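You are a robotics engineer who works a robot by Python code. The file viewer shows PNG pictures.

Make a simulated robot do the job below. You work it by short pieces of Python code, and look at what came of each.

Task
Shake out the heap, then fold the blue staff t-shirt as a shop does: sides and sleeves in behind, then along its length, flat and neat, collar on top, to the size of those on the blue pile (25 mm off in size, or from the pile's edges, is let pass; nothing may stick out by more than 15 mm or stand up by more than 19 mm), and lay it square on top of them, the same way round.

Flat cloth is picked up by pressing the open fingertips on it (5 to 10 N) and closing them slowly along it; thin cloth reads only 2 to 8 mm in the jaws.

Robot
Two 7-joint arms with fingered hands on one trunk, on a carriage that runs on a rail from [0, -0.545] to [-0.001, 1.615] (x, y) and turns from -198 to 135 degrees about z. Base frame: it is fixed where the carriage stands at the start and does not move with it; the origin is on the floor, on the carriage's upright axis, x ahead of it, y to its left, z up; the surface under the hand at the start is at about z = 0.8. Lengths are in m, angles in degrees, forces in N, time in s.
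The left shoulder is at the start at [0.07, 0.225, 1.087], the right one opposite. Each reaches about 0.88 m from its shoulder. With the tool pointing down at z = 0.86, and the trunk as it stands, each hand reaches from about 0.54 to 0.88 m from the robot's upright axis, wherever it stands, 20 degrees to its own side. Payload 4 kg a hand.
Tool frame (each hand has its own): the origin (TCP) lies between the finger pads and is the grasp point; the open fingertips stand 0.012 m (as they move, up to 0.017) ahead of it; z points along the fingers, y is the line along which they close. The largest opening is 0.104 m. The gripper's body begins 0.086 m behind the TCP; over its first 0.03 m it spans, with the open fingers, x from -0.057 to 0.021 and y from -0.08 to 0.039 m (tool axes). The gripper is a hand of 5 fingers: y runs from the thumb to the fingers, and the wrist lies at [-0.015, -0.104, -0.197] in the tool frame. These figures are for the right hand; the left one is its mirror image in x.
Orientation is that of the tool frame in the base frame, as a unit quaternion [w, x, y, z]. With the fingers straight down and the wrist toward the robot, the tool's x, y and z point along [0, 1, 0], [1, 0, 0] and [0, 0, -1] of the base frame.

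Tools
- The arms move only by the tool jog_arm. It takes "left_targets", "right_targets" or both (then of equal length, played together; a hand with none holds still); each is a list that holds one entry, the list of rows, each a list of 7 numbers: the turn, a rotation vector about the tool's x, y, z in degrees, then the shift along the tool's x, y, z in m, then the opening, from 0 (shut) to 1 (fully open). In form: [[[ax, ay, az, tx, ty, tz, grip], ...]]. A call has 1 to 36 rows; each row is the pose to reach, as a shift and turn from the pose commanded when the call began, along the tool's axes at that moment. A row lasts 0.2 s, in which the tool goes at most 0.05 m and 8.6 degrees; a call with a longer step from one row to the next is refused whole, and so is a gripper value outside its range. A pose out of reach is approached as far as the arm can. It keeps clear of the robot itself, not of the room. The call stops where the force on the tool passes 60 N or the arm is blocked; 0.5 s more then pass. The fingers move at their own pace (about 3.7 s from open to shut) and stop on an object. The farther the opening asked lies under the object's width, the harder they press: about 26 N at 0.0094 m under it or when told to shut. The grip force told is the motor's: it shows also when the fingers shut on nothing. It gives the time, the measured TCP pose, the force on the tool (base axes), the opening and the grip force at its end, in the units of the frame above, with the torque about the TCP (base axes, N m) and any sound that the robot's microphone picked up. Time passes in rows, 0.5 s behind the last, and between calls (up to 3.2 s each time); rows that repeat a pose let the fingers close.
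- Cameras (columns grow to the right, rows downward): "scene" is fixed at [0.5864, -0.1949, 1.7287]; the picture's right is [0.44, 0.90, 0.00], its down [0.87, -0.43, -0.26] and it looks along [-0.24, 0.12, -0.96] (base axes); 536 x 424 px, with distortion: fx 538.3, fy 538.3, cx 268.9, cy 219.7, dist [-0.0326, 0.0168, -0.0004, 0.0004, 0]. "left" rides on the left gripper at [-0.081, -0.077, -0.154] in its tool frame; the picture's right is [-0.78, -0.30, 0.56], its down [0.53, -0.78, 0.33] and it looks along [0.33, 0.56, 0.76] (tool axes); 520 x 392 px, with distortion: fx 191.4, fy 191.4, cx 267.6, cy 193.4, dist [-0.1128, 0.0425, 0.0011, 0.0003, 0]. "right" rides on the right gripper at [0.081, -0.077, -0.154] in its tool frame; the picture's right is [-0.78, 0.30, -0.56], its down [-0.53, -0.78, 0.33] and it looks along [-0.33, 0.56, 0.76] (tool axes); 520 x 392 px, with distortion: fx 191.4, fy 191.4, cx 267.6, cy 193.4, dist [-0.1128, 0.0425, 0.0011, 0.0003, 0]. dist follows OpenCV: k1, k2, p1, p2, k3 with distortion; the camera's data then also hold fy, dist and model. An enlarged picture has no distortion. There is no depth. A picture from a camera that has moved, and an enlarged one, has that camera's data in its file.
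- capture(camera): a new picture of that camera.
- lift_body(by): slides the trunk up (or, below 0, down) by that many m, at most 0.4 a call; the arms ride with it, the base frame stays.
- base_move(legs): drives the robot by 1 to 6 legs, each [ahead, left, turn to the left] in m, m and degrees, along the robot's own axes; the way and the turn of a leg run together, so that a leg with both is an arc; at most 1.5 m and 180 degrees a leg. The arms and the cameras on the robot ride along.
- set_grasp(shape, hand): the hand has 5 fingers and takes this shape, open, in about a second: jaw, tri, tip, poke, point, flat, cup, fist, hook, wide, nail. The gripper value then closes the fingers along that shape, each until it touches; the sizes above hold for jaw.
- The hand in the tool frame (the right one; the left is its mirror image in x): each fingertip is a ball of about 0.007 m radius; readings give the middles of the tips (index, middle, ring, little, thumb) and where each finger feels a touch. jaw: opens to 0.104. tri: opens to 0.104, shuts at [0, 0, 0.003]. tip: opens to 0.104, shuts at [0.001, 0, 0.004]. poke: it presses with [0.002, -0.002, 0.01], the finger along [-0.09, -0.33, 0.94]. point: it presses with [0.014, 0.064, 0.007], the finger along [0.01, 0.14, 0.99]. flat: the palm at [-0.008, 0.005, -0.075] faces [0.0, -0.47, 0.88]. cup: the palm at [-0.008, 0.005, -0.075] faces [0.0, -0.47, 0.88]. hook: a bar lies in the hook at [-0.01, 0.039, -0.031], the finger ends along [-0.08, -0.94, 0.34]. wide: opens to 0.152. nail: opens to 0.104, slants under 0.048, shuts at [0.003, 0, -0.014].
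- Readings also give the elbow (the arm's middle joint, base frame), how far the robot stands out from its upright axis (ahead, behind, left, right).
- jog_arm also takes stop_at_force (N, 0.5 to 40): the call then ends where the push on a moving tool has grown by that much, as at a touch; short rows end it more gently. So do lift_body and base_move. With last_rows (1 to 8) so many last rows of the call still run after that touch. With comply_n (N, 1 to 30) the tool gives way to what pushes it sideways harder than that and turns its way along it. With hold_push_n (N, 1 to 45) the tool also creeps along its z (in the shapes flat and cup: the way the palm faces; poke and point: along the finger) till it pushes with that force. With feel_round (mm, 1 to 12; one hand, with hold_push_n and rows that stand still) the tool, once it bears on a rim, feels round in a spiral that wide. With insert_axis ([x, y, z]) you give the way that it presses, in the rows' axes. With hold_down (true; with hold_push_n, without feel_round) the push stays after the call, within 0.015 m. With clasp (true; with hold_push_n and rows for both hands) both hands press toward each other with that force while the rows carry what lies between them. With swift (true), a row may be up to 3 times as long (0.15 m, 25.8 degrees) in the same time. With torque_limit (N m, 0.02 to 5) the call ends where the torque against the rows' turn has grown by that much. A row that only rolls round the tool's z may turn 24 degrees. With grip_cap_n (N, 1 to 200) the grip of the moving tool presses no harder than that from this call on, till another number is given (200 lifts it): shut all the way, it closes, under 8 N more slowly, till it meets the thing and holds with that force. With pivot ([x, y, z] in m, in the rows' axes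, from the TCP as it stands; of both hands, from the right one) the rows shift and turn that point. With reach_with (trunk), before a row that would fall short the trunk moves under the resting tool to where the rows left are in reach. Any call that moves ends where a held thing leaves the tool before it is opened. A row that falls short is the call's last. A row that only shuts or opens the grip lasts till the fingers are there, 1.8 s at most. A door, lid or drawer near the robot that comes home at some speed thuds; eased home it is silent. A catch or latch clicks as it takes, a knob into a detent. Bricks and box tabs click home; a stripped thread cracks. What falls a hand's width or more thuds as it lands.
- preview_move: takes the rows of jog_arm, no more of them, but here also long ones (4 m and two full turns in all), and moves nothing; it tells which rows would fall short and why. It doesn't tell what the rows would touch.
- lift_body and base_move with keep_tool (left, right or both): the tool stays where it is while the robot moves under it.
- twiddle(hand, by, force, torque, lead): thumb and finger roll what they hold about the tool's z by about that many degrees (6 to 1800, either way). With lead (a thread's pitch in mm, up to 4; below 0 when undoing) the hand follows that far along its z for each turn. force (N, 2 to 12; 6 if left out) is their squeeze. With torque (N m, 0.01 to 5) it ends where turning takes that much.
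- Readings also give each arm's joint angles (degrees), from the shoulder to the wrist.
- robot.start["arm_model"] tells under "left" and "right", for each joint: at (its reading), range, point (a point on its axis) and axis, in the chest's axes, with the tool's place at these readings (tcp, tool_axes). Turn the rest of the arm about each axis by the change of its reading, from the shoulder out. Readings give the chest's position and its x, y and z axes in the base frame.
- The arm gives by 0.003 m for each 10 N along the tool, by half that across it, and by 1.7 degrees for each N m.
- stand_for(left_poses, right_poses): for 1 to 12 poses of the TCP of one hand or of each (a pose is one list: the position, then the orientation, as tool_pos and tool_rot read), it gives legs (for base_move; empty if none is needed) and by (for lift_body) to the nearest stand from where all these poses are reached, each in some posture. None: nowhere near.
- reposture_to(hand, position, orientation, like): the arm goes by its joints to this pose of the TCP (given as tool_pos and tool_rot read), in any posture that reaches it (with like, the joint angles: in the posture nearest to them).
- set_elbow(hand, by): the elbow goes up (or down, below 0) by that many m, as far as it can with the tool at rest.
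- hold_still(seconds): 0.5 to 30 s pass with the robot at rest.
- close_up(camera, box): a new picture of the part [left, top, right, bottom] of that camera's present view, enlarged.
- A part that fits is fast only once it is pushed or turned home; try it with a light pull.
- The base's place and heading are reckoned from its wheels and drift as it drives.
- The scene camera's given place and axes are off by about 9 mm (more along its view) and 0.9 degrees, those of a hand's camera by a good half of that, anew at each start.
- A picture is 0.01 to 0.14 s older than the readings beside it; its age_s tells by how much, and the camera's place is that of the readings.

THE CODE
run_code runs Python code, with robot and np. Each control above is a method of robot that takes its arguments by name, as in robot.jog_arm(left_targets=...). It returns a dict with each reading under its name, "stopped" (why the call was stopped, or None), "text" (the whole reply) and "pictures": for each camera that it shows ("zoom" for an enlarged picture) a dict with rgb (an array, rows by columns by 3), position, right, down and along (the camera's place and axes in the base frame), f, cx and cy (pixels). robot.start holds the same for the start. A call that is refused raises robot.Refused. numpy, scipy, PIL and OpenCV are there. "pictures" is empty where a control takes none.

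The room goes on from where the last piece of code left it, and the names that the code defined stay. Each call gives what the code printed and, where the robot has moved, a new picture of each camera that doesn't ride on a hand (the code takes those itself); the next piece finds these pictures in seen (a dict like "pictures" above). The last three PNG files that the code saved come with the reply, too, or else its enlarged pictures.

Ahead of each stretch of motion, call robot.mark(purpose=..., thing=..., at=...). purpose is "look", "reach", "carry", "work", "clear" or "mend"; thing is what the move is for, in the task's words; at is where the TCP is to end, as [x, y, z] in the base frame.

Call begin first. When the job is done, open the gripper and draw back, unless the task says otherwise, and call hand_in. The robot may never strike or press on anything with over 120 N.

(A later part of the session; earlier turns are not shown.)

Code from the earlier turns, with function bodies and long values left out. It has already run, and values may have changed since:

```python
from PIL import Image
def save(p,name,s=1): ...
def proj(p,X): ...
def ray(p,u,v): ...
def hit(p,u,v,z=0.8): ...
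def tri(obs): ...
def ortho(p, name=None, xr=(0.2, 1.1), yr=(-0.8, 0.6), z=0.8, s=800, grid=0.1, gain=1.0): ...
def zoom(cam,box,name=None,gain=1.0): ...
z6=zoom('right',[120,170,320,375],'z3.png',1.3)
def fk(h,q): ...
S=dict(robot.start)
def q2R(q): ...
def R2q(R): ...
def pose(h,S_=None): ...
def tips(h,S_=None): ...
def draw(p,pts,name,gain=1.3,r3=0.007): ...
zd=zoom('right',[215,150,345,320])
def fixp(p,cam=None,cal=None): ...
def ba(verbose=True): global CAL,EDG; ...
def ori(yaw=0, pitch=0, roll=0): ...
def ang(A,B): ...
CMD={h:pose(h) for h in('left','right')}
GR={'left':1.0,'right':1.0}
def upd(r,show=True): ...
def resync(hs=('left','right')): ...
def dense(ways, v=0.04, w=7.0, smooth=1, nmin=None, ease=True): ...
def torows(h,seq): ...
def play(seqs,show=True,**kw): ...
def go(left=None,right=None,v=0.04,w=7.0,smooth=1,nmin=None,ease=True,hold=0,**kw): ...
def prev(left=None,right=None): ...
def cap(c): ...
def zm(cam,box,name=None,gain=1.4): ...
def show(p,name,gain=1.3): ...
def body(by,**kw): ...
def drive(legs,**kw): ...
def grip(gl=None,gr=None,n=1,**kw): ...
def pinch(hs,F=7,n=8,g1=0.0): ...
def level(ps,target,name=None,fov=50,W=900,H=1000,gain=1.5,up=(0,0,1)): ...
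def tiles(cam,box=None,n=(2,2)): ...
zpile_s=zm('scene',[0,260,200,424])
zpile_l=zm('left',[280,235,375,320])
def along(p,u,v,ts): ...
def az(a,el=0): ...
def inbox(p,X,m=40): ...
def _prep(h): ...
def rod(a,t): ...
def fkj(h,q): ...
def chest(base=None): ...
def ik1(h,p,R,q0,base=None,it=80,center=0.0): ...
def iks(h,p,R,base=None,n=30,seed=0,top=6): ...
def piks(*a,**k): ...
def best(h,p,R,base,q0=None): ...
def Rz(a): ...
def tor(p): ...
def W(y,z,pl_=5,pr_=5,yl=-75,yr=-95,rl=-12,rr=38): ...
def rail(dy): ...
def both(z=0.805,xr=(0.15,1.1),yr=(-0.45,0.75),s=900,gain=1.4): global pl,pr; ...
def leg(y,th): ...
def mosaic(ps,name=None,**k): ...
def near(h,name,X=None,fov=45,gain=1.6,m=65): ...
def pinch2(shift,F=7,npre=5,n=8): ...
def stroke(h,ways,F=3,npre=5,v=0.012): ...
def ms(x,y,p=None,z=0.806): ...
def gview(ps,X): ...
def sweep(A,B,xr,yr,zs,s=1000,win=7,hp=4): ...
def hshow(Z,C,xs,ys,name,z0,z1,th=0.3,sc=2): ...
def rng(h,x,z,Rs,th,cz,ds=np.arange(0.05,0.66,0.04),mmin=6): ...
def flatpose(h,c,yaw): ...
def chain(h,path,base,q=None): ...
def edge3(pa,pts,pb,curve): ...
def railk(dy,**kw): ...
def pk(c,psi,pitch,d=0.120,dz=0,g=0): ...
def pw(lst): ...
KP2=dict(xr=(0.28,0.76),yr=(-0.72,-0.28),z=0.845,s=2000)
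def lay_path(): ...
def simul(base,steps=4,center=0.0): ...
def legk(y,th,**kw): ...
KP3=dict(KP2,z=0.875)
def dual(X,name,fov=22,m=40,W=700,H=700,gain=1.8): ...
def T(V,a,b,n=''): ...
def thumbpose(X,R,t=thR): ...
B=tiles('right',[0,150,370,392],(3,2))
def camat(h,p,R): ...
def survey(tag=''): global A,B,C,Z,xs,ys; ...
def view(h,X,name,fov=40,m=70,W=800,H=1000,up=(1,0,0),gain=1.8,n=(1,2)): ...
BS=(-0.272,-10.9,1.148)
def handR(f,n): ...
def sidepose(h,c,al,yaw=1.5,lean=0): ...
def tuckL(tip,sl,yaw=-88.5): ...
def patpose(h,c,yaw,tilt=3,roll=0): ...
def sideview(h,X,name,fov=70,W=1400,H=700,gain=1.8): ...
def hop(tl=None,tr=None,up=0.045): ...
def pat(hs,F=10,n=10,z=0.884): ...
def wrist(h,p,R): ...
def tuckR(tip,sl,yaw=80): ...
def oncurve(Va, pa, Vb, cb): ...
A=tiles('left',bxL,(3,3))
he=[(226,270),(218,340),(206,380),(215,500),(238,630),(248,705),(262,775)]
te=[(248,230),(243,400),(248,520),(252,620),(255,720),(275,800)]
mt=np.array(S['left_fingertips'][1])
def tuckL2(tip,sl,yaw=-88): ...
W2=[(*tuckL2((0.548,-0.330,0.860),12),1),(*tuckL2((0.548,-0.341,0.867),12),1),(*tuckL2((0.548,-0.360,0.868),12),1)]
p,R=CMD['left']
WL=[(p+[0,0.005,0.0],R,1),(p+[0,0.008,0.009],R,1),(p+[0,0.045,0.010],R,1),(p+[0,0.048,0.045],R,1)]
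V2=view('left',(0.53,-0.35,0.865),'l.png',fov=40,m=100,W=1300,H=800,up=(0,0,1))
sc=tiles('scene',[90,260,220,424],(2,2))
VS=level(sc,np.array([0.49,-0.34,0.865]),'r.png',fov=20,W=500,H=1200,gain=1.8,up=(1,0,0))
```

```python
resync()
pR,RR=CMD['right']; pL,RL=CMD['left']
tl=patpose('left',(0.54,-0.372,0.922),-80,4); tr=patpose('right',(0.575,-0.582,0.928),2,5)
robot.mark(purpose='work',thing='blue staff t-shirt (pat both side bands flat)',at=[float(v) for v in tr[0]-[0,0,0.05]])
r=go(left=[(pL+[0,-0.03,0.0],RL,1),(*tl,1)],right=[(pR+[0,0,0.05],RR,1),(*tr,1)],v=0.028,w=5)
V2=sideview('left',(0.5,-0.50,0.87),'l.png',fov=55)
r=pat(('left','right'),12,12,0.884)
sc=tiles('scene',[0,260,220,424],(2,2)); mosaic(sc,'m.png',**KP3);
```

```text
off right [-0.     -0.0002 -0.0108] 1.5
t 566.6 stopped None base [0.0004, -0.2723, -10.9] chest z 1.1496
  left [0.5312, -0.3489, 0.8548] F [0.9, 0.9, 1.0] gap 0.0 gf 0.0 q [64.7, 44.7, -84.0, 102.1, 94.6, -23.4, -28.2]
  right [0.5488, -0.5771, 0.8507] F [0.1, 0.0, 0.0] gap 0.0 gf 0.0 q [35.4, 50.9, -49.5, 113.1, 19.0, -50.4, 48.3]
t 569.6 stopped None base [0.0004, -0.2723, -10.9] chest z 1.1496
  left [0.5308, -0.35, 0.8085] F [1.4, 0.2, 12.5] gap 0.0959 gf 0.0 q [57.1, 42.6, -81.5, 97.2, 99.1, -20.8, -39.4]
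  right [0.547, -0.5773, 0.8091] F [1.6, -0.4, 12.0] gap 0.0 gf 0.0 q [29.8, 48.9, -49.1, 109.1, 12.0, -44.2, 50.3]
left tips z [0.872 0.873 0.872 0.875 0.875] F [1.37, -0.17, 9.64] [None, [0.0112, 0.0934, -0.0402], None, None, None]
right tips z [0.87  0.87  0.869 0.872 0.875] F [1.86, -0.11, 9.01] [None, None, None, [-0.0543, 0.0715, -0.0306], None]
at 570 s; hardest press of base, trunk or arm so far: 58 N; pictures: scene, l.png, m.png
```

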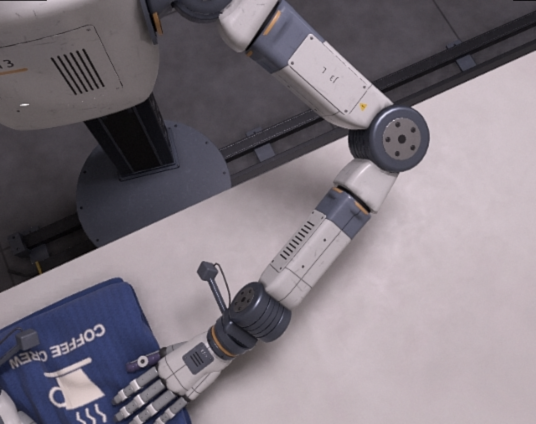

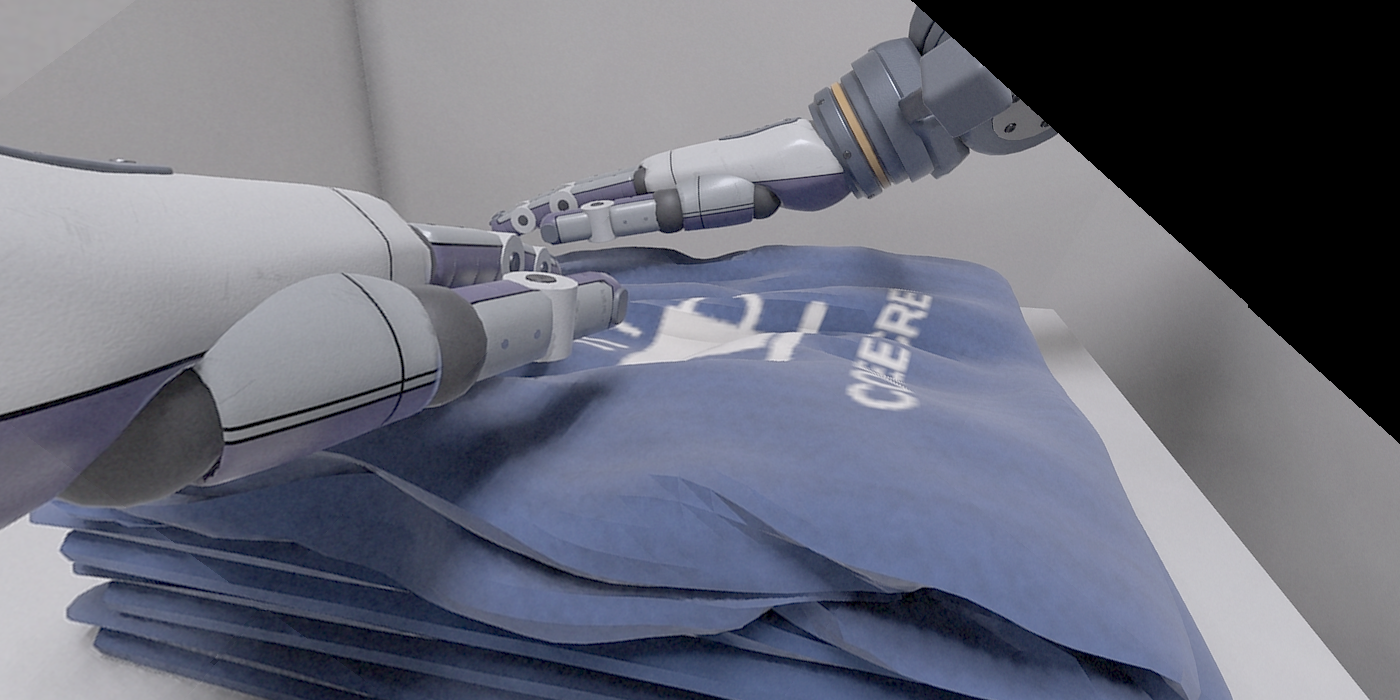

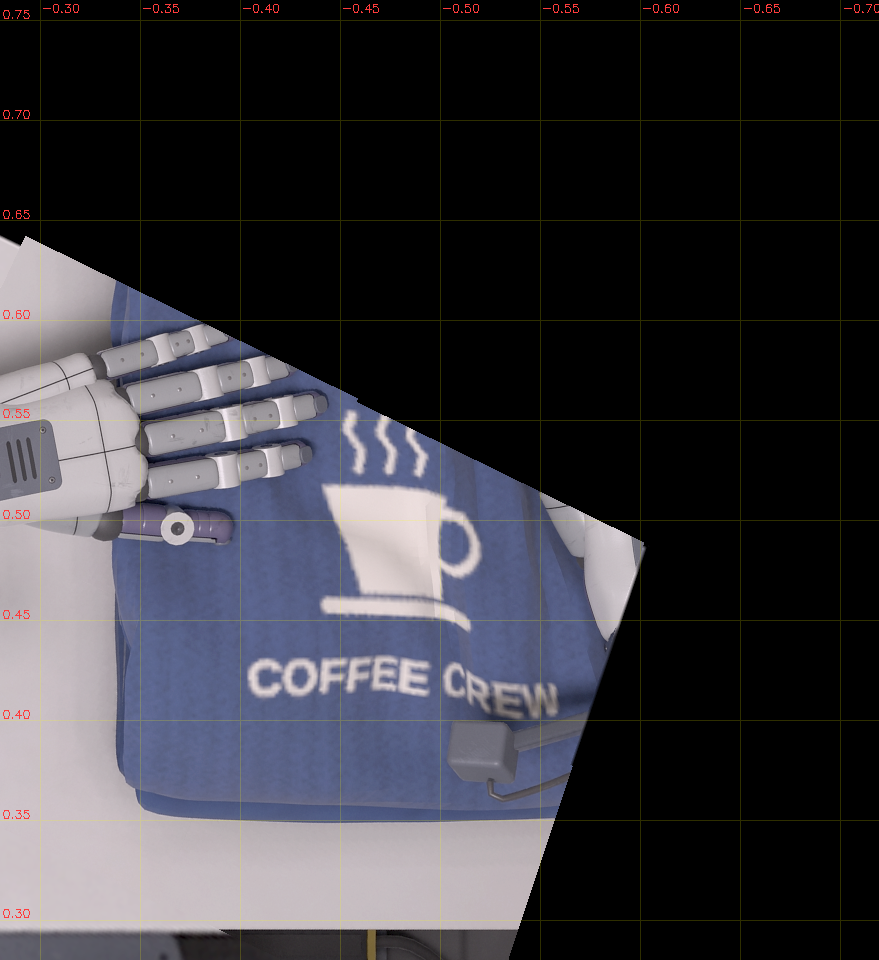

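```python
resync()
for h in('left','right'): CMD[h]=(CMD[h][0]-[0,0,0.008],CMD[h][1])
pL,RL=CMD['left']; pR,RR=CMD['right']
robot.mark(purpose='clear',thing='blue staff t-shirt (hands off, to measure it)',at=[0.44,-0.32,1.085])
WL=[(pL+[0,0,0.06],RL,1),(np.array([0.44,-0.322,1.085]),ori(-3,-22),1)]; WR=[(pR+[0,0,0.06],RR,1),(np.array([0.44,-0.645,1.085]),ori(0,-22),1)]
r=go(left=WL,right=WR,v=0.035,w=7)
print(S['left_elbow'],S['right_elbow'])
survey()
```

```text
t 574.6 stopped None base [0.0004, -0.2723, -10.9] chest z 1.1496
  left [0.4421, -0.3262, 1.0862] F [0.4, 0.6, 1.1] gap 0.0 gf 0.0 q [106.9, 23.9, -81.4, 105.5, 94.7, -102.0, 89.4]
  right [0.4456, -0.6442, 1.0871] F [0.2, 0.3, -0.5] gap 0.0 gf 0.0 q [86.4, 52.6, -56.6, 98.5, 84.4, -109.3, 31.6]
[0.434, -0.002, 1.245] [0.192, -0.8, 1.147]
at 575 s; hardest press of base, trunk or arm so far: 58 N; pictures: scene, h.png, l.png, r.png
```

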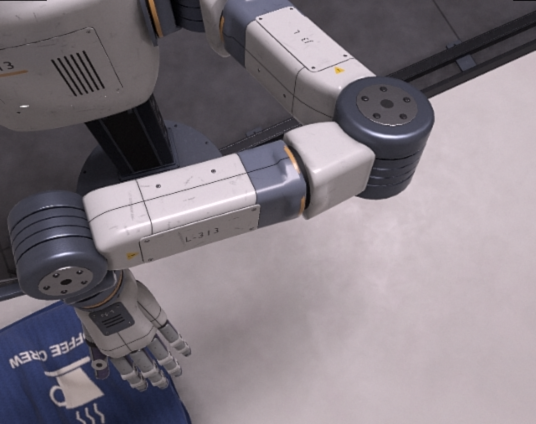

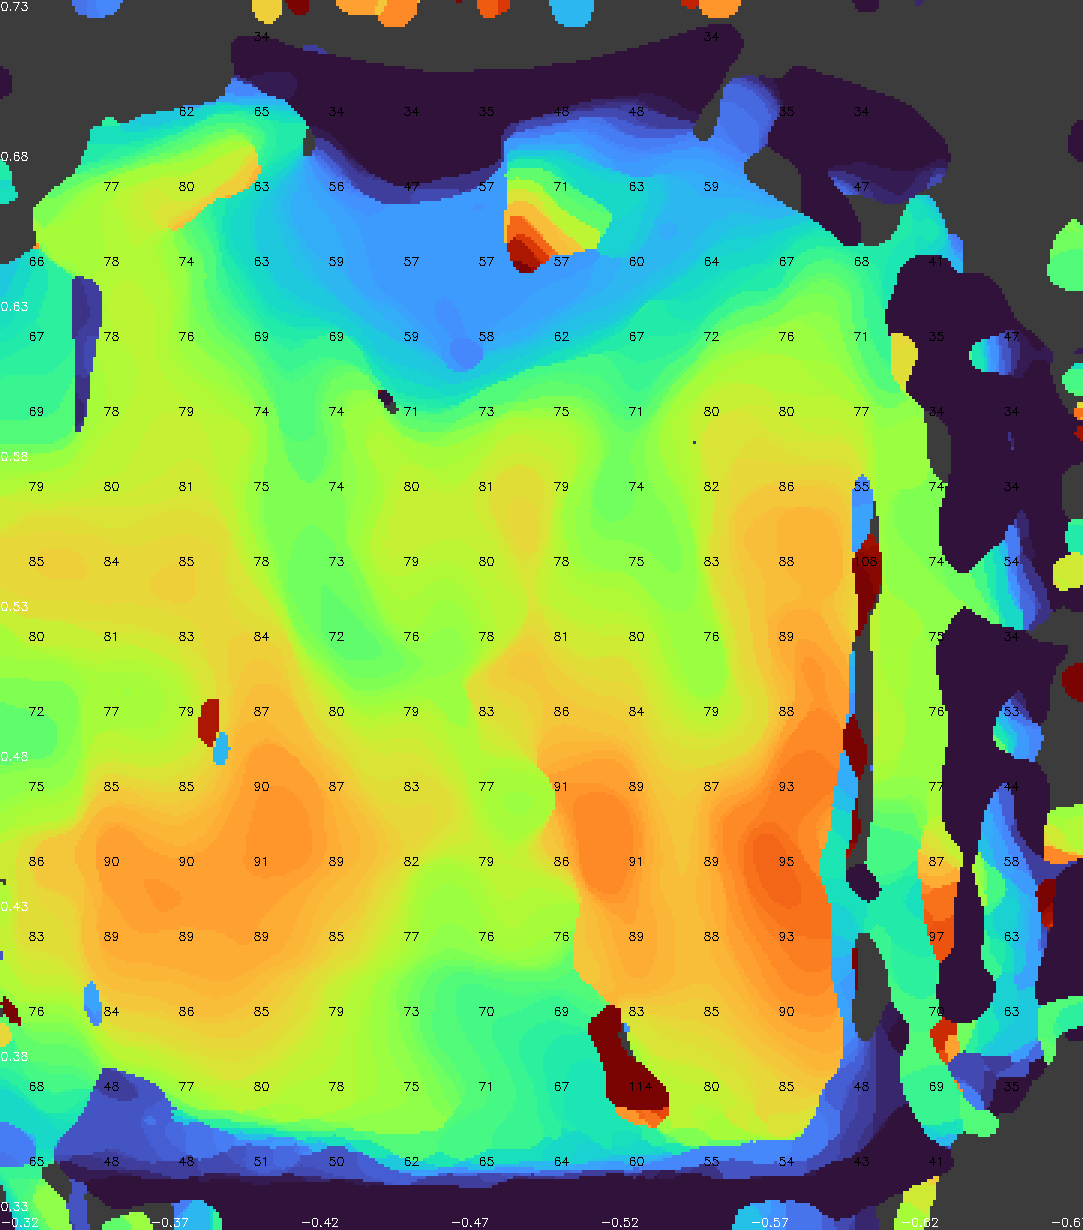

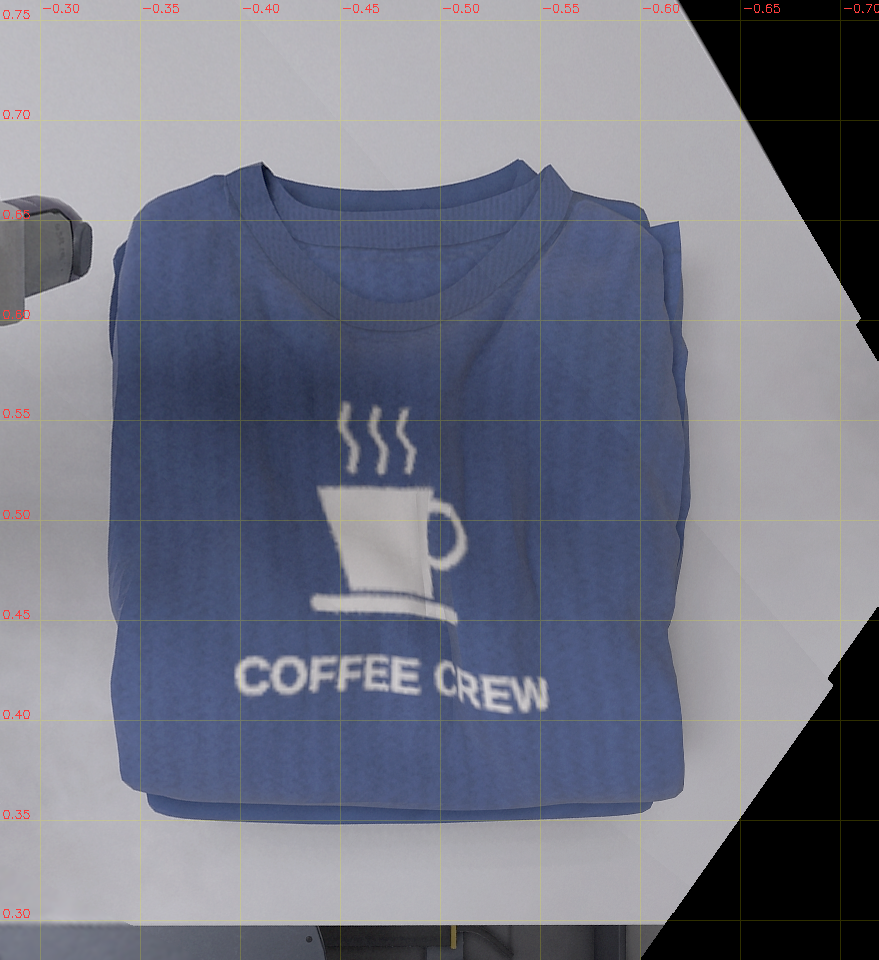

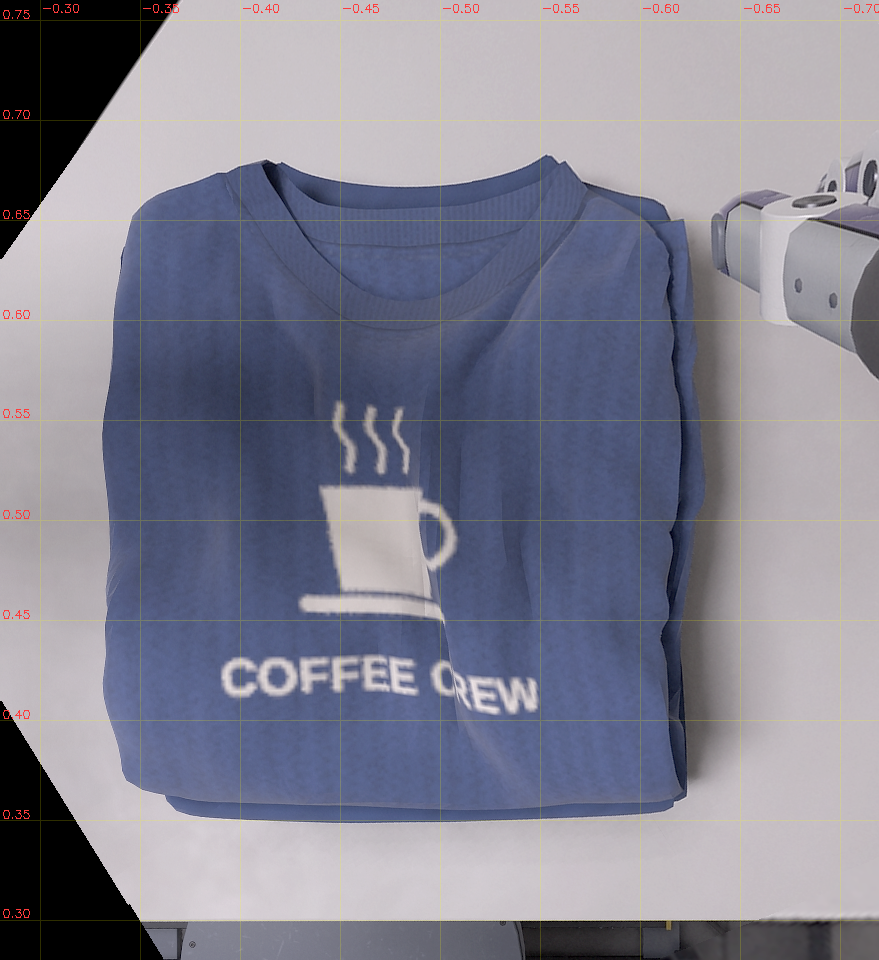

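```python
for k,v in list(globals().items()):
    try:
        p=v[0] if isinstance(v,(list,tuple)) and len(v) and isinstance(v[0],dict) else v
        if isinstance(p,dict) and 'rgb' in p and 'position' in p:
            uv=proj(p,np.array([0.52,-0.49,0.85])); h_,w_=p['rgb'].shape[:2]
            if 0<uv[0]<w_ and 0<uv[1]<h_: print(k,type(v).__name__,np.round(p['position'],2),p['rgb'].shape,round(float(p['f'])))
    except Exception as e: pass
print({k:np.round(v['position'],2) for k,v in robot.start['pictures'].items()})
import os; print(os.listdir('.')[:50])
```

```text
c dict [ 0.43 -0.44  1.25] (392, 520, 3) 191
z6 dict [ 0.42 -0.3   1.31] (392, 520, 3) 340
a dict [ 0.32 -0.56  1.35] (750, 1000, 3) 489
b dict [ 0.31 -0.46  1.35] (750, 1000, 3) 489
zb dict [ 0.59 -0.19  1.73] (421, 536, 3) 1728
zd dict [ 0.42 -0.3   1.31] (392, 520, 3) 420
pr dict [ 0.61 -0.53  1.11] (392, 520, 3) 191
zs1 dict [ 0.58 -0.2   1.75] (421, 536, 3) 1420
pl dict [ 0.6  -0.46  1.12] (392, 520, 3) 191
TRr list [ 0.38 -0.1   0.93] (392, 520, 3) 191
zpile_s dict [ 0.58 -0.2   1.75] (421, 536, 3) 1362
zpile_l dict [0.35 0.39 1.53] (392, 520, 3) 804
TL2 list [0.35 0.39 1.53] (392, 520, 3) 191
TL3 list [0.6  0.24 1.63] (392, 520, 3) 191
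VL3 dict [0.6  0.24 1.63] (1000, 900, 3) 714
za_ dict [0.53 0.15 1.61] (392, 520, 3) 373
zb_ dict [0.53 0.15 1.61] (392, 520, 3) 373
TL4 list [ 0.61 -0.2   1.06] (392, 520, 3) 191
TR4 list [ 0.48 -0.25  1.07] (392, 520, 3) 191
A list [ 0.43 -0.41  1.25] (392, 520, 3) 191
B list [ 0.44 -0.57  1.25] (392, 520, 3) 191
ps dict [ 0.58 -0.2   1.75] (424, 536, 3) 538
TS list [ 0.58 -0.2   1.75] (424, 536, 3) 538
V2 dict [ 0.43 -0.24  0.97] (700, 1400, 3) 672
c2 dict [ 0.58 -0.2   1.75] (900, 900, 3) 2552
BL list [ 0.6  -0.46  1.12] (392, 520, 3) 191
BR list [ 0.61 -0.53  1.11] (392, 520, 3) 191
sc list [ 0.58 -0.2   1.75] (424, 536, 3) 538
V1 dict [ 0.31 -0.51  0.98] (700, 1400, 3) 606
{'scene': array([ 0.59, -0.19,  1.73]), 'right': array([ 0.42, -0.3 ,  1.31]), 'left': array([ 0.54, -0.  ,  1.21])}
['o3.png', 'now.json', '.link', 'r.png', '.new', 'a.png', '.mark', 'c.png', 'h.png', 'scene.png', '.shown', 'z3.png', 'z1.png', 'h2.png', 'o1.png', 'l.png', 'printed.txt', 'left.png', 'o2.png', 'pics', 'z2.png', 'm.png', 'b.png', 'right.png']
at 575 s; hardest press of base, trunk or arm so far: 58 N; pictures: none, as the robot has not moved
```

```python
KQ=dict(KP2); KQ['z']=0.846
p0=robot.start['pictures']['right']
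mosaic([fixp(p0,'right') if 'dist' not in p0 else p0,z6,zd],'r.png',**KQ)
mosaic([zpile_s],'m.png',**KQ)
mosaic([zpile_l],'l.png',**KQ);
print(len(os.listdir('pics')),sorted(os.listdir('pics'))[:10])
```

```text
3494 ['000_left.json', '000_left.png', '000_right.json', '000_right.png', '000_scene.json', '000_scene.png', '001_scene.json', '001_scene.png', '002_scene.json', '002_scene.png']
at 575 s; hardest press of base, trunk or arm so far: 58 N; pictures: r.png, m.png, l.png
```

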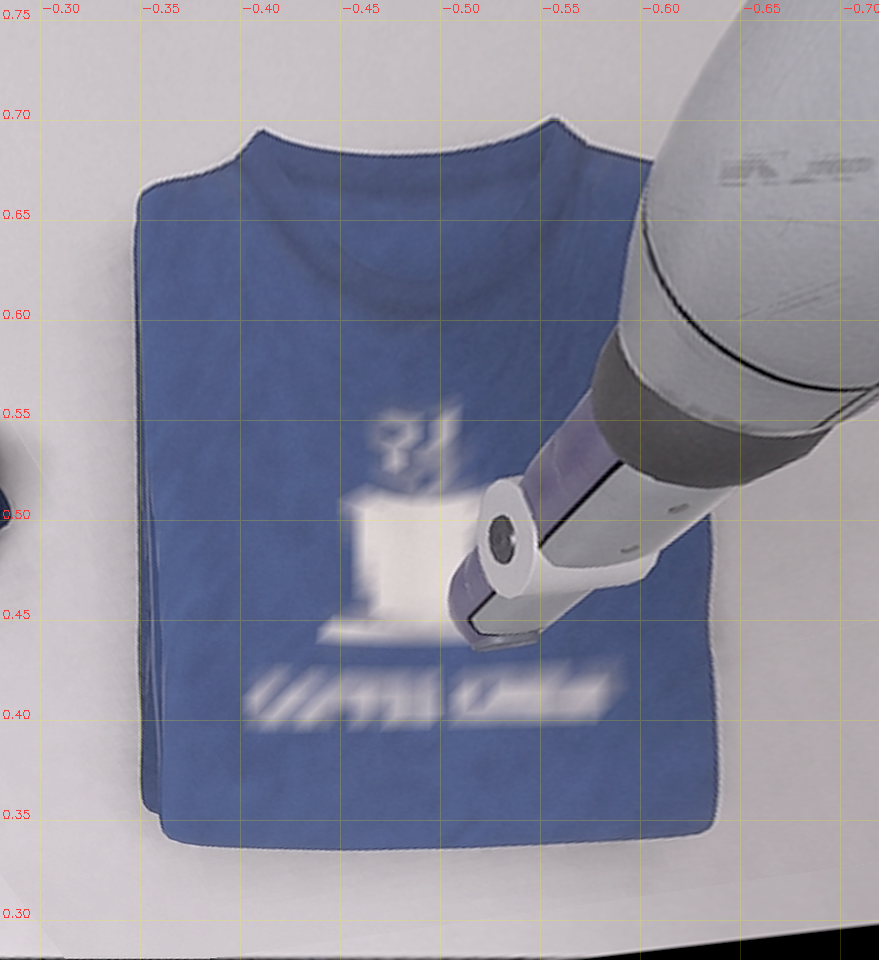

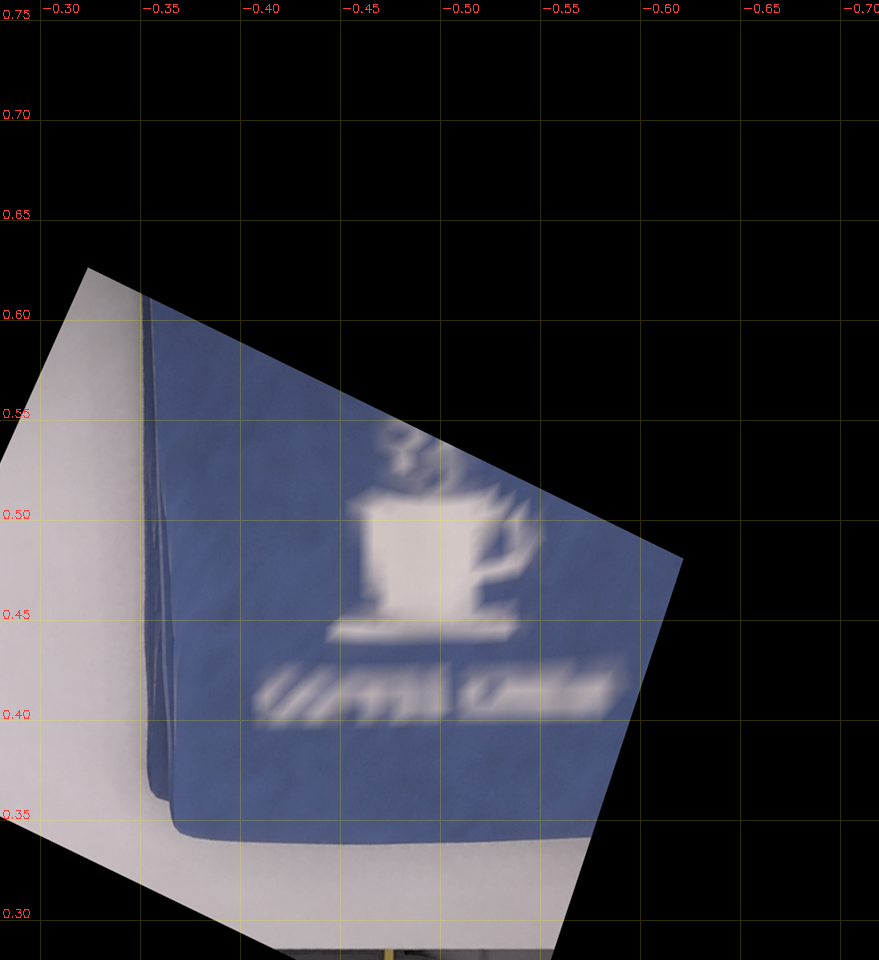

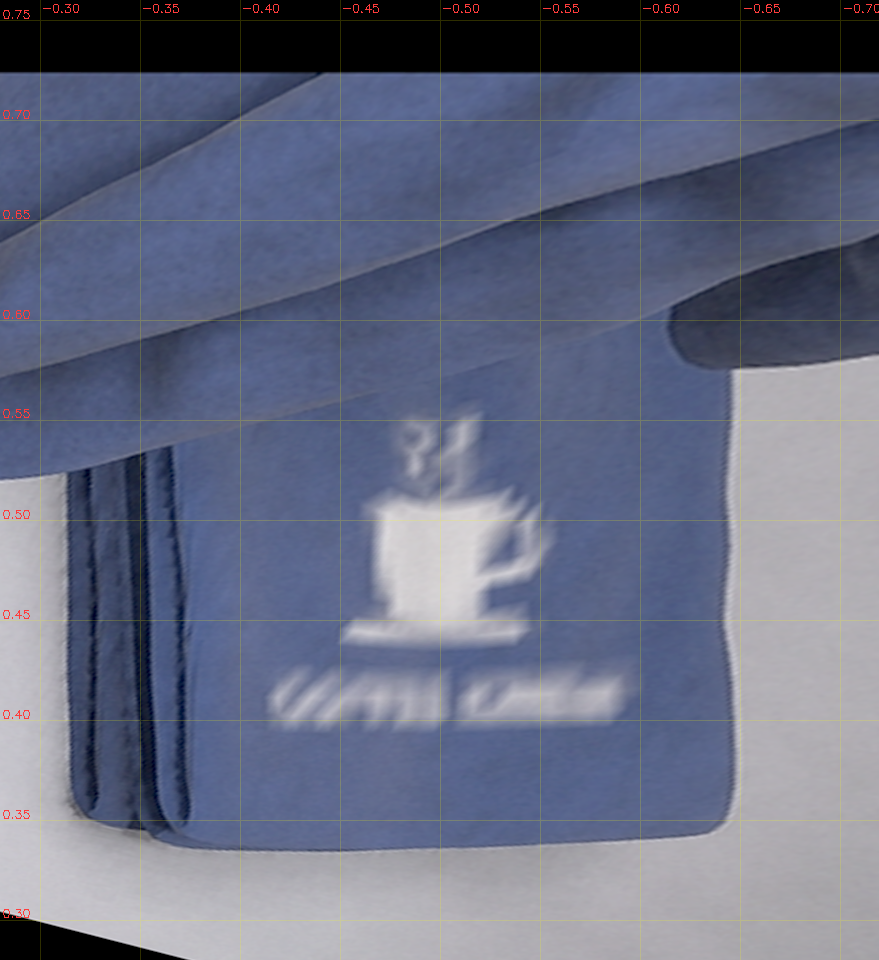

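```python
def dual2(X,name,fov=22,W=700,H=700,gain=1.8):
    V=[level(P_,np.array(X),None,fov=fov,W=W,H=H,gain=gain,up=(1,0,0)) for P_ in (A,B)]
    Image.fromarray(np.hstack([v['rgb'] for v in V])).save(name); return V
VA=dual2((0.66,-0.58,0.86),'r.png',fov=16)
VB=dual2((0.66,-0.38,0.865),'l.png',fov=16)
for pit in(6,12):
  for h,y,yw in(('left',-0.385,-20),('right',-0.578,12)):
    for x in(0.364,0.33):
        R=ori(yw,pit); p=np.array([x,y,0.872]); m,q,el=best(h,p,R,BS,np.array(S[h+'_joint angles']))
        print(pit,h,x,np.round(m),np.round(q),np.round(el,2),np.round(wrist(h,p,R),3),np.round(p+R@[0.081*(1 if h=='right' else -1),-0.077,-0.154],3))
RL=ori(-20,9); RR=ori(12,9)
prev(left=[((0.38,-0.37,0.95),RL,1),((0.364,-0.385,0.872),RL,1),((0.33,-0.385,0.876),RL,1)],right=[((0.38,-0.59,0.95),RR,1),((0.364,-0.578,0.872),RR,1),((0.33,-0.578,0.876),RR,1)])
```

```text
6 left 0.364 13.0 [  87.   11. -107.  131.   37.  -97.  114.] [ 0.45 -0.09  1.12] [ 0.253 -0.328  1.057] [ 0.249 -0.429  1.017]
6 left 0.33 11.0 [  89.    5. -110.  133.   40. -100.  123.] [ 0.45 -0.12  1.14] [ 0.219 -0.328  1.057] [ 0.215 -0.429  1.017]
6 right 0.364 4.0 [ 43.  80. -63. 140.  39. -51.  49.] [ 0.02 -0.84  1.1 ] [ 0.246 -0.618  1.057] [ 0.257 -0.518  1.017]
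6 right 0.33 -1 [ 41.  86. -64. 144.  35. -48.  53.] [-0.01 -0.84  1.12] [ 0.212 -0.618  1.057] [ 0.223 -0.518  1.017]
12 left 0.364 12.0 [  84.   10. -108.  132.   28. -102.  115.] [ 0.45 -0.09  1.1 ] [ 0.235 -0.322  1.043] [ 0.235 -0.424  1.007]
12 left 0.33 9.0 [  87.    3. -112.  135.   32. -106.  124.] [ 0.44 -0.13  1.12] [ 0.201 -0.322  1.043] [ 0.201 -0.424  1.007]
12 right 0.364 2.0 [ 39.  83. -63. 142.  28. -44.  57.] [ 0.   -0.84  1.11] [ 0.228 -0.622  1.043] [ 0.242 -0.521  1.007]
12 right 0.33 -1 [ 37.  90. -67. 144.  21. -41.  63.] [-0.02 -0.84  1.14] [ 0.194 -0.622  1.043] [ 0.208 -0.521  1.007]
right hand would fall short: row 4 (row 4: joint 4 at its end (1 is at the shoulder); short by 0.024 m and 0.0 degrees; the last pose is in reach with the trunk moved by 0.05 m; with reach_with the robot looks for a place from which the rows are in reach)
left fingertips at the last pose, as now bent (base frame): [[0.412, -0.427, 0.915], [0.43, -0.409, 0.911], [0.429, -0.386, 0.915], [0.413, -0.358, 0.924], [0.362, -0.44, 0.931]]
right fingertips at the last pose, as now bent (base frame): [[0.418, -0.547, 0.917], [0.433, -0.567, 0.914], [0.429, -0.591, 0.917], [0.411, -0.617, 0.926], [0.371, -0.528, 0.935]]
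at 575 s; hardest press of base, trunk or arm so far: 58 N; pictures: scene, r.png, l.png
```

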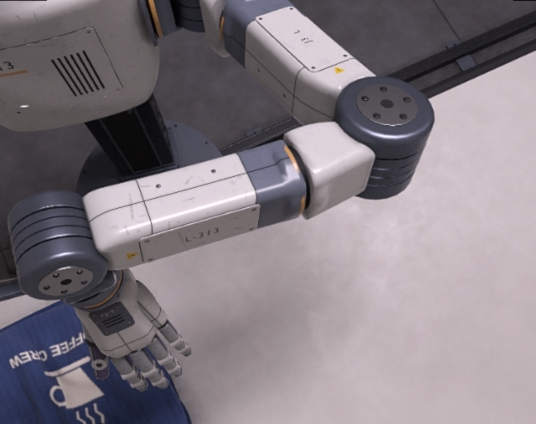

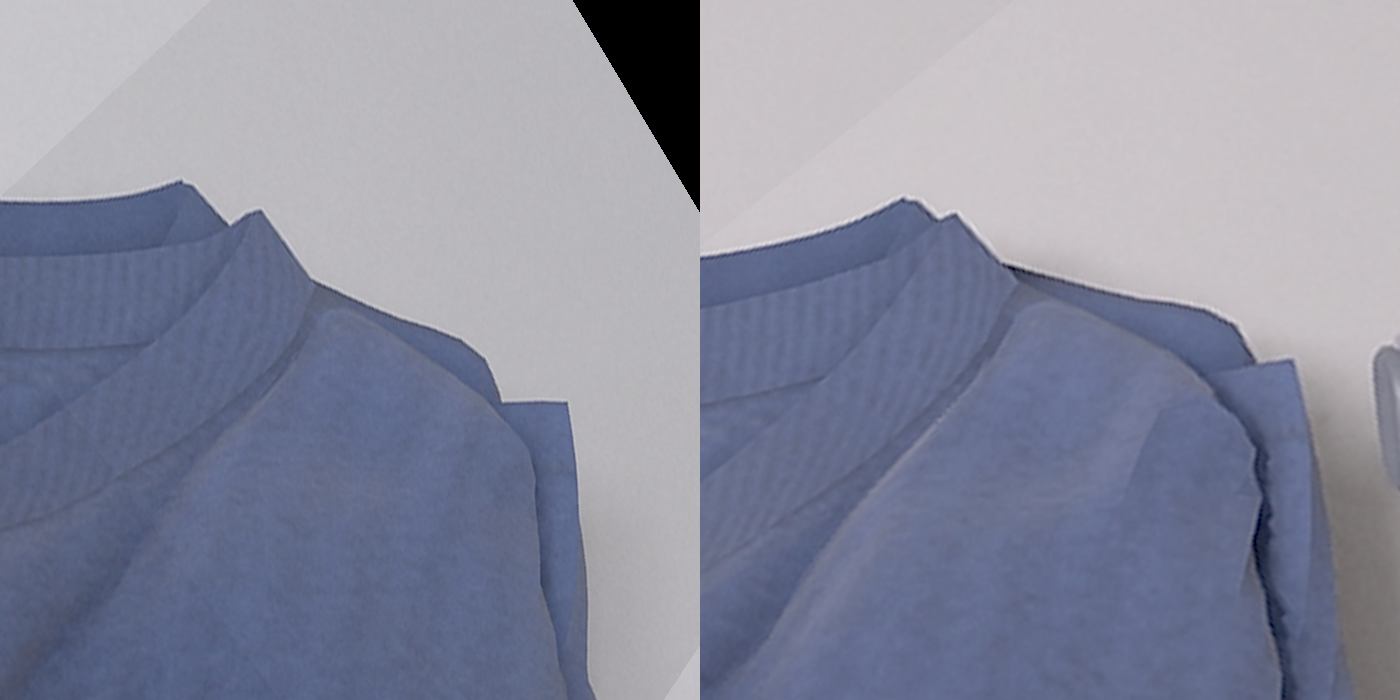

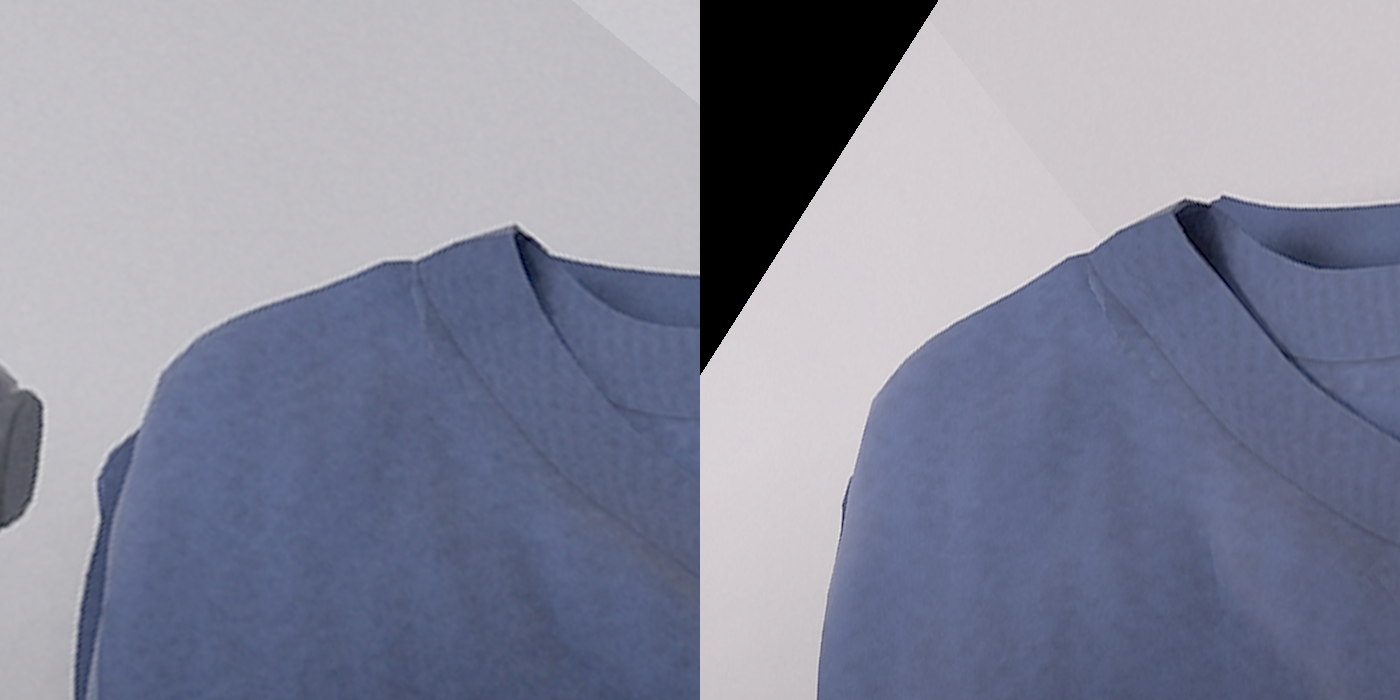

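```python
T(VA,(262,211),(255,214),'R tip');T(VA,(184,181),(206,198),'pile tip');T(VA,(568,402),(594,361),'hem corner');T(VA,(313,281),(315,278),'R seam');T(VA,(480,352),(528,320),'pile sh')
T(VB,(516,228),(485,201),'L tip');T(VB,(413,263),(390,255),'L seam');T(VB,(160,378),(175,398),'L sh')
robot.mark(purpose='reach',thing='blue staff t-shirt (both ends of the fold)',at=[0.364,-0.578,0.872])
body(0.06)
for h in('left','right'):
    r=robot.set_grasp(shape='jaw',hand=h); upd(r,False); GR[h]=1.0
resync()
RL=ori(-18,9); RR=ori(12,9)
WL=[((0.39,-0.36,0.98),ori(-14,2),.4),((0.364,-0.385,0.905),RL,.24)]; WR=[((0.39,-0.605,0.98),ori(9,2),.4),((0.364,-0.578,0.905),RR,.24)]
prev(left=WL+[((0.364,-0.385,0.872),RL,.24),((0.33,-0.385,0.876),RL,.24)],right=WR+[((0.364,-0.578,0.872),RR,.24),((0.33,-0.578,0.876),RR,.24)])
```

```text
R tip [ 0.69   -0.5623  0.857 ] 0.6
pile tip [ 0.7061 -0.5522  0.8373] 0.6
hem corner [ 0.6531 -0.6228  0.869 ] 0.2
R seam [ 0.6767 -0.5736  0.8563] 0.5
pile sh [ 0.6725 -0.6136  0.8493] 0.5
L tip [ 0.6827 -0.4111  0.8693] 0.5
L seam [ 0.6742 -0.3921  0.872 ] 0.4
L sh [ 0.6519 -0.3465  0.8738] 1.0
t 576.0 stopped None base [0.0004, -0.2723, -10.9] chest z 1.2094
  left [0.4428, -0.3264, 1.1457] F [0.5, 0.9, 1.3] gap 0.0 gf 0.0 q [106.8, 23.9, -81.4, 105.5, 94.5, -102.0, 89.3]
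  right [0.4455, -0.6444, 1.1463] F [0.3, 0.3, -0.5] gap 0.0 gf 0.1 q [86.4, 52.7, -56.7, 98.7, 84.4, -109.2, 31.6]
every row is in reach
left fingertips at the last pose, as now bent (base frame): [[0.383, -0.408, 0.883], [0.39, -0.393, 0.882], [0.395, -0.378, 0.886], [0.393, -0.36, 0.903], [0.274, -0.367, 0.865]]
right fingertips at the last pose, as now bent (base frame): [[0.387, -0.561, 0.883], [0.391, -0.577, 0.881], [0.396, -0.593, 0.887], [0.394, -0.61, 0.905], [0.275, -0.583, 0.864]]
at 578 s; hardest press of base, trunk or arm so far: 58 N; pictures: scene
```

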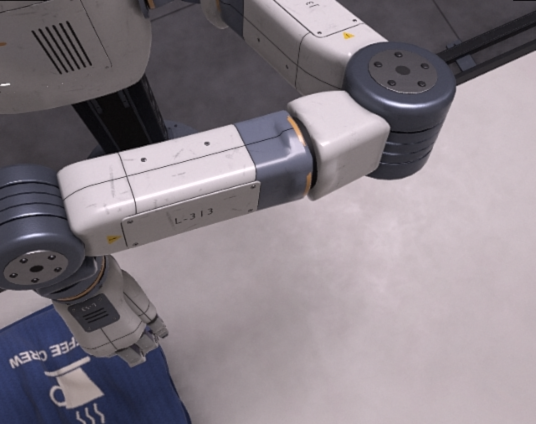

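```python
r=go(left=WL,right=WR,v=0.03,w=6)
print(np.round(tips('left'),3),np.round(tips('right'),3),S['left_elbow'],S['right_elbow'])
V2=view('left',(0.365,-0.39,0.872),'l.png',fov=50,m=100,W=1100,H=800,up=(0,0,1))
V1=view('right',(0.365,-0.575,0.872),'r.png',fov=50,m=100,W=1100,H=800,up=(0,0,1))
```

```text
t 583.8 stopped None base [0.0004, -0.2723, -10.9] chest z 1.2093
  left [0.3638, -0.3851, 0.9056] F [0.6, 0.4, 0.4] gap 0.0244 gf 0.0 q [86.9, 6.4, -114.2, 128.6, 32.1, -97.5, 122.3]
  right [0.3649, -0.5782, 0.9047] F [0.0, 0.3, 0.0] gap 0.0273 gf 0.0 q [42.3, 80.5, -70.0, 138.6, 26.7, -45.0, 55.8]
[[ 0.381 -0.397  0.905]
 [ 0.386 -0.381  0.904]
 [ 0.392 -0.364  0.909]
 [ 0.396 -0.35   0.921]
 [ 0.345 -0.379  0.9  ]] [[ 0.382 -0.569  0.904]
 [ 0.387 -0.585  0.905]
 [ 0.389 -0.6    0.908]
 [ 0.394 -0.616  0.92 ]
 [ 0.346 -0.582  0.9  ]] [0.449, -0.107, 1.183] [0.016, -0.84, 1.159]
at 584 s; hardest press of base, trunk or arm so far: 58 N; pictures: scene, l.png, r.png
```

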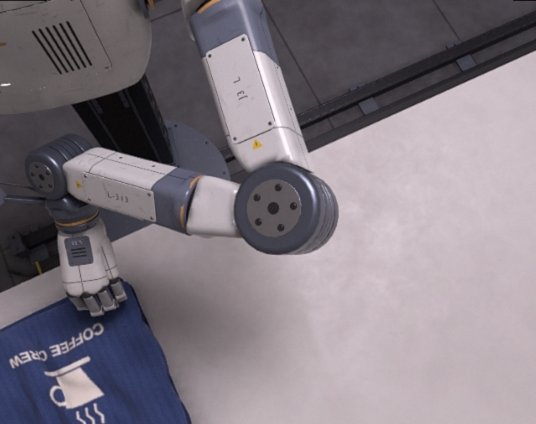

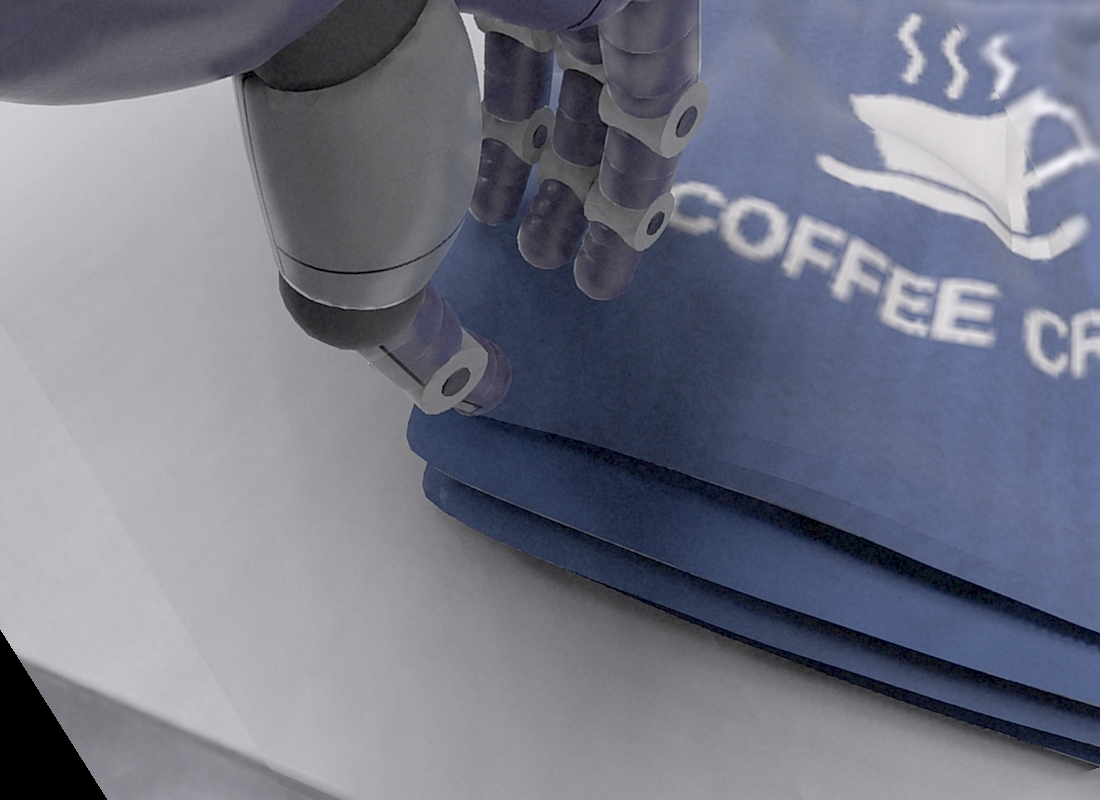

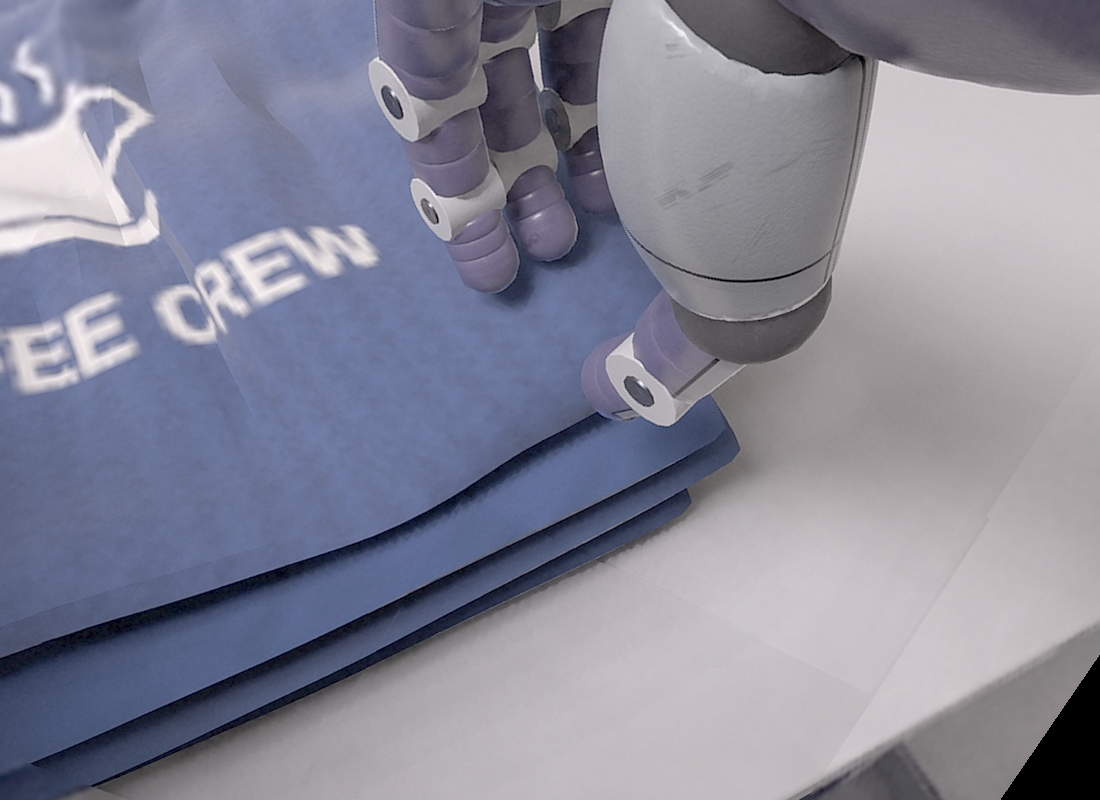

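```python
RL=ori(-18,13); RR=ori(12,13)
r=go(left=[((0.3625,-0.385,0.871),RL,.25)],right=[((0.3615,-0.578,0.871),RR,.25)],v=0.006,w=2,ease=False,stop_at_force=4)
print(np.round(tips('left'),3),np.round(tips('right'),3))
V2=view('left',(0.365,-0.39,0.868),'l.png',fov=40,m=80,W=1100,H=800,up=(0,0,1))
V1=view('right',(0.365,-0.575,0.868),'r.png',fov=40,m=80,W=1100,H=800,up=(0,0,1))
```

```text
off left [0.0004 0.0006 0.0061] 0.3
  off right [0.0009 0.0002 0.007 ] 0.3
t 585.9 stopped stopped in row 6 (right hand): the force on the tool changed by as much as was asked; the commanded pose now lies on the row's line, as far along as the tool got base [0.0004, -0.2723, -10.9] chest z 1.209
  left [0.3629, -0.3844, 0.8771] F [0.6, 0.8, 1.3] gap 0.0263 gf 0.1 q [83.8, 4.0, -120.0, 126.7, 24.7, -99.4, 125.8]
  right [0.3624, -0.5778, 0.878] F [0.2, -0.8, 2.6] gap 0.0257 gf 0.1 q [35.5, 80.4, -71.1, 136.6, 11.6, -39.3, 64.7]
[[ 0.38  -0.396  0.878]
 [ 0.386 -0.38   0.878]
 [ 0.391 -0.364  0.882]
 [ 0.394 -0.35   0.894]
 [ 0.344 -0.378  0.869]] [[ 0.382 -0.568  0.877]
 [ 0.384 -0.584  0.879]
 [ 0.387 -0.6    0.882]
 [ 0.39  -0.616  0.894]
 [ 0.343 -0.582  0.871]]
at 586 s; hardest press of base, trunk or arm so far: 58 N; pictures: scene, l.png, r.png
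```

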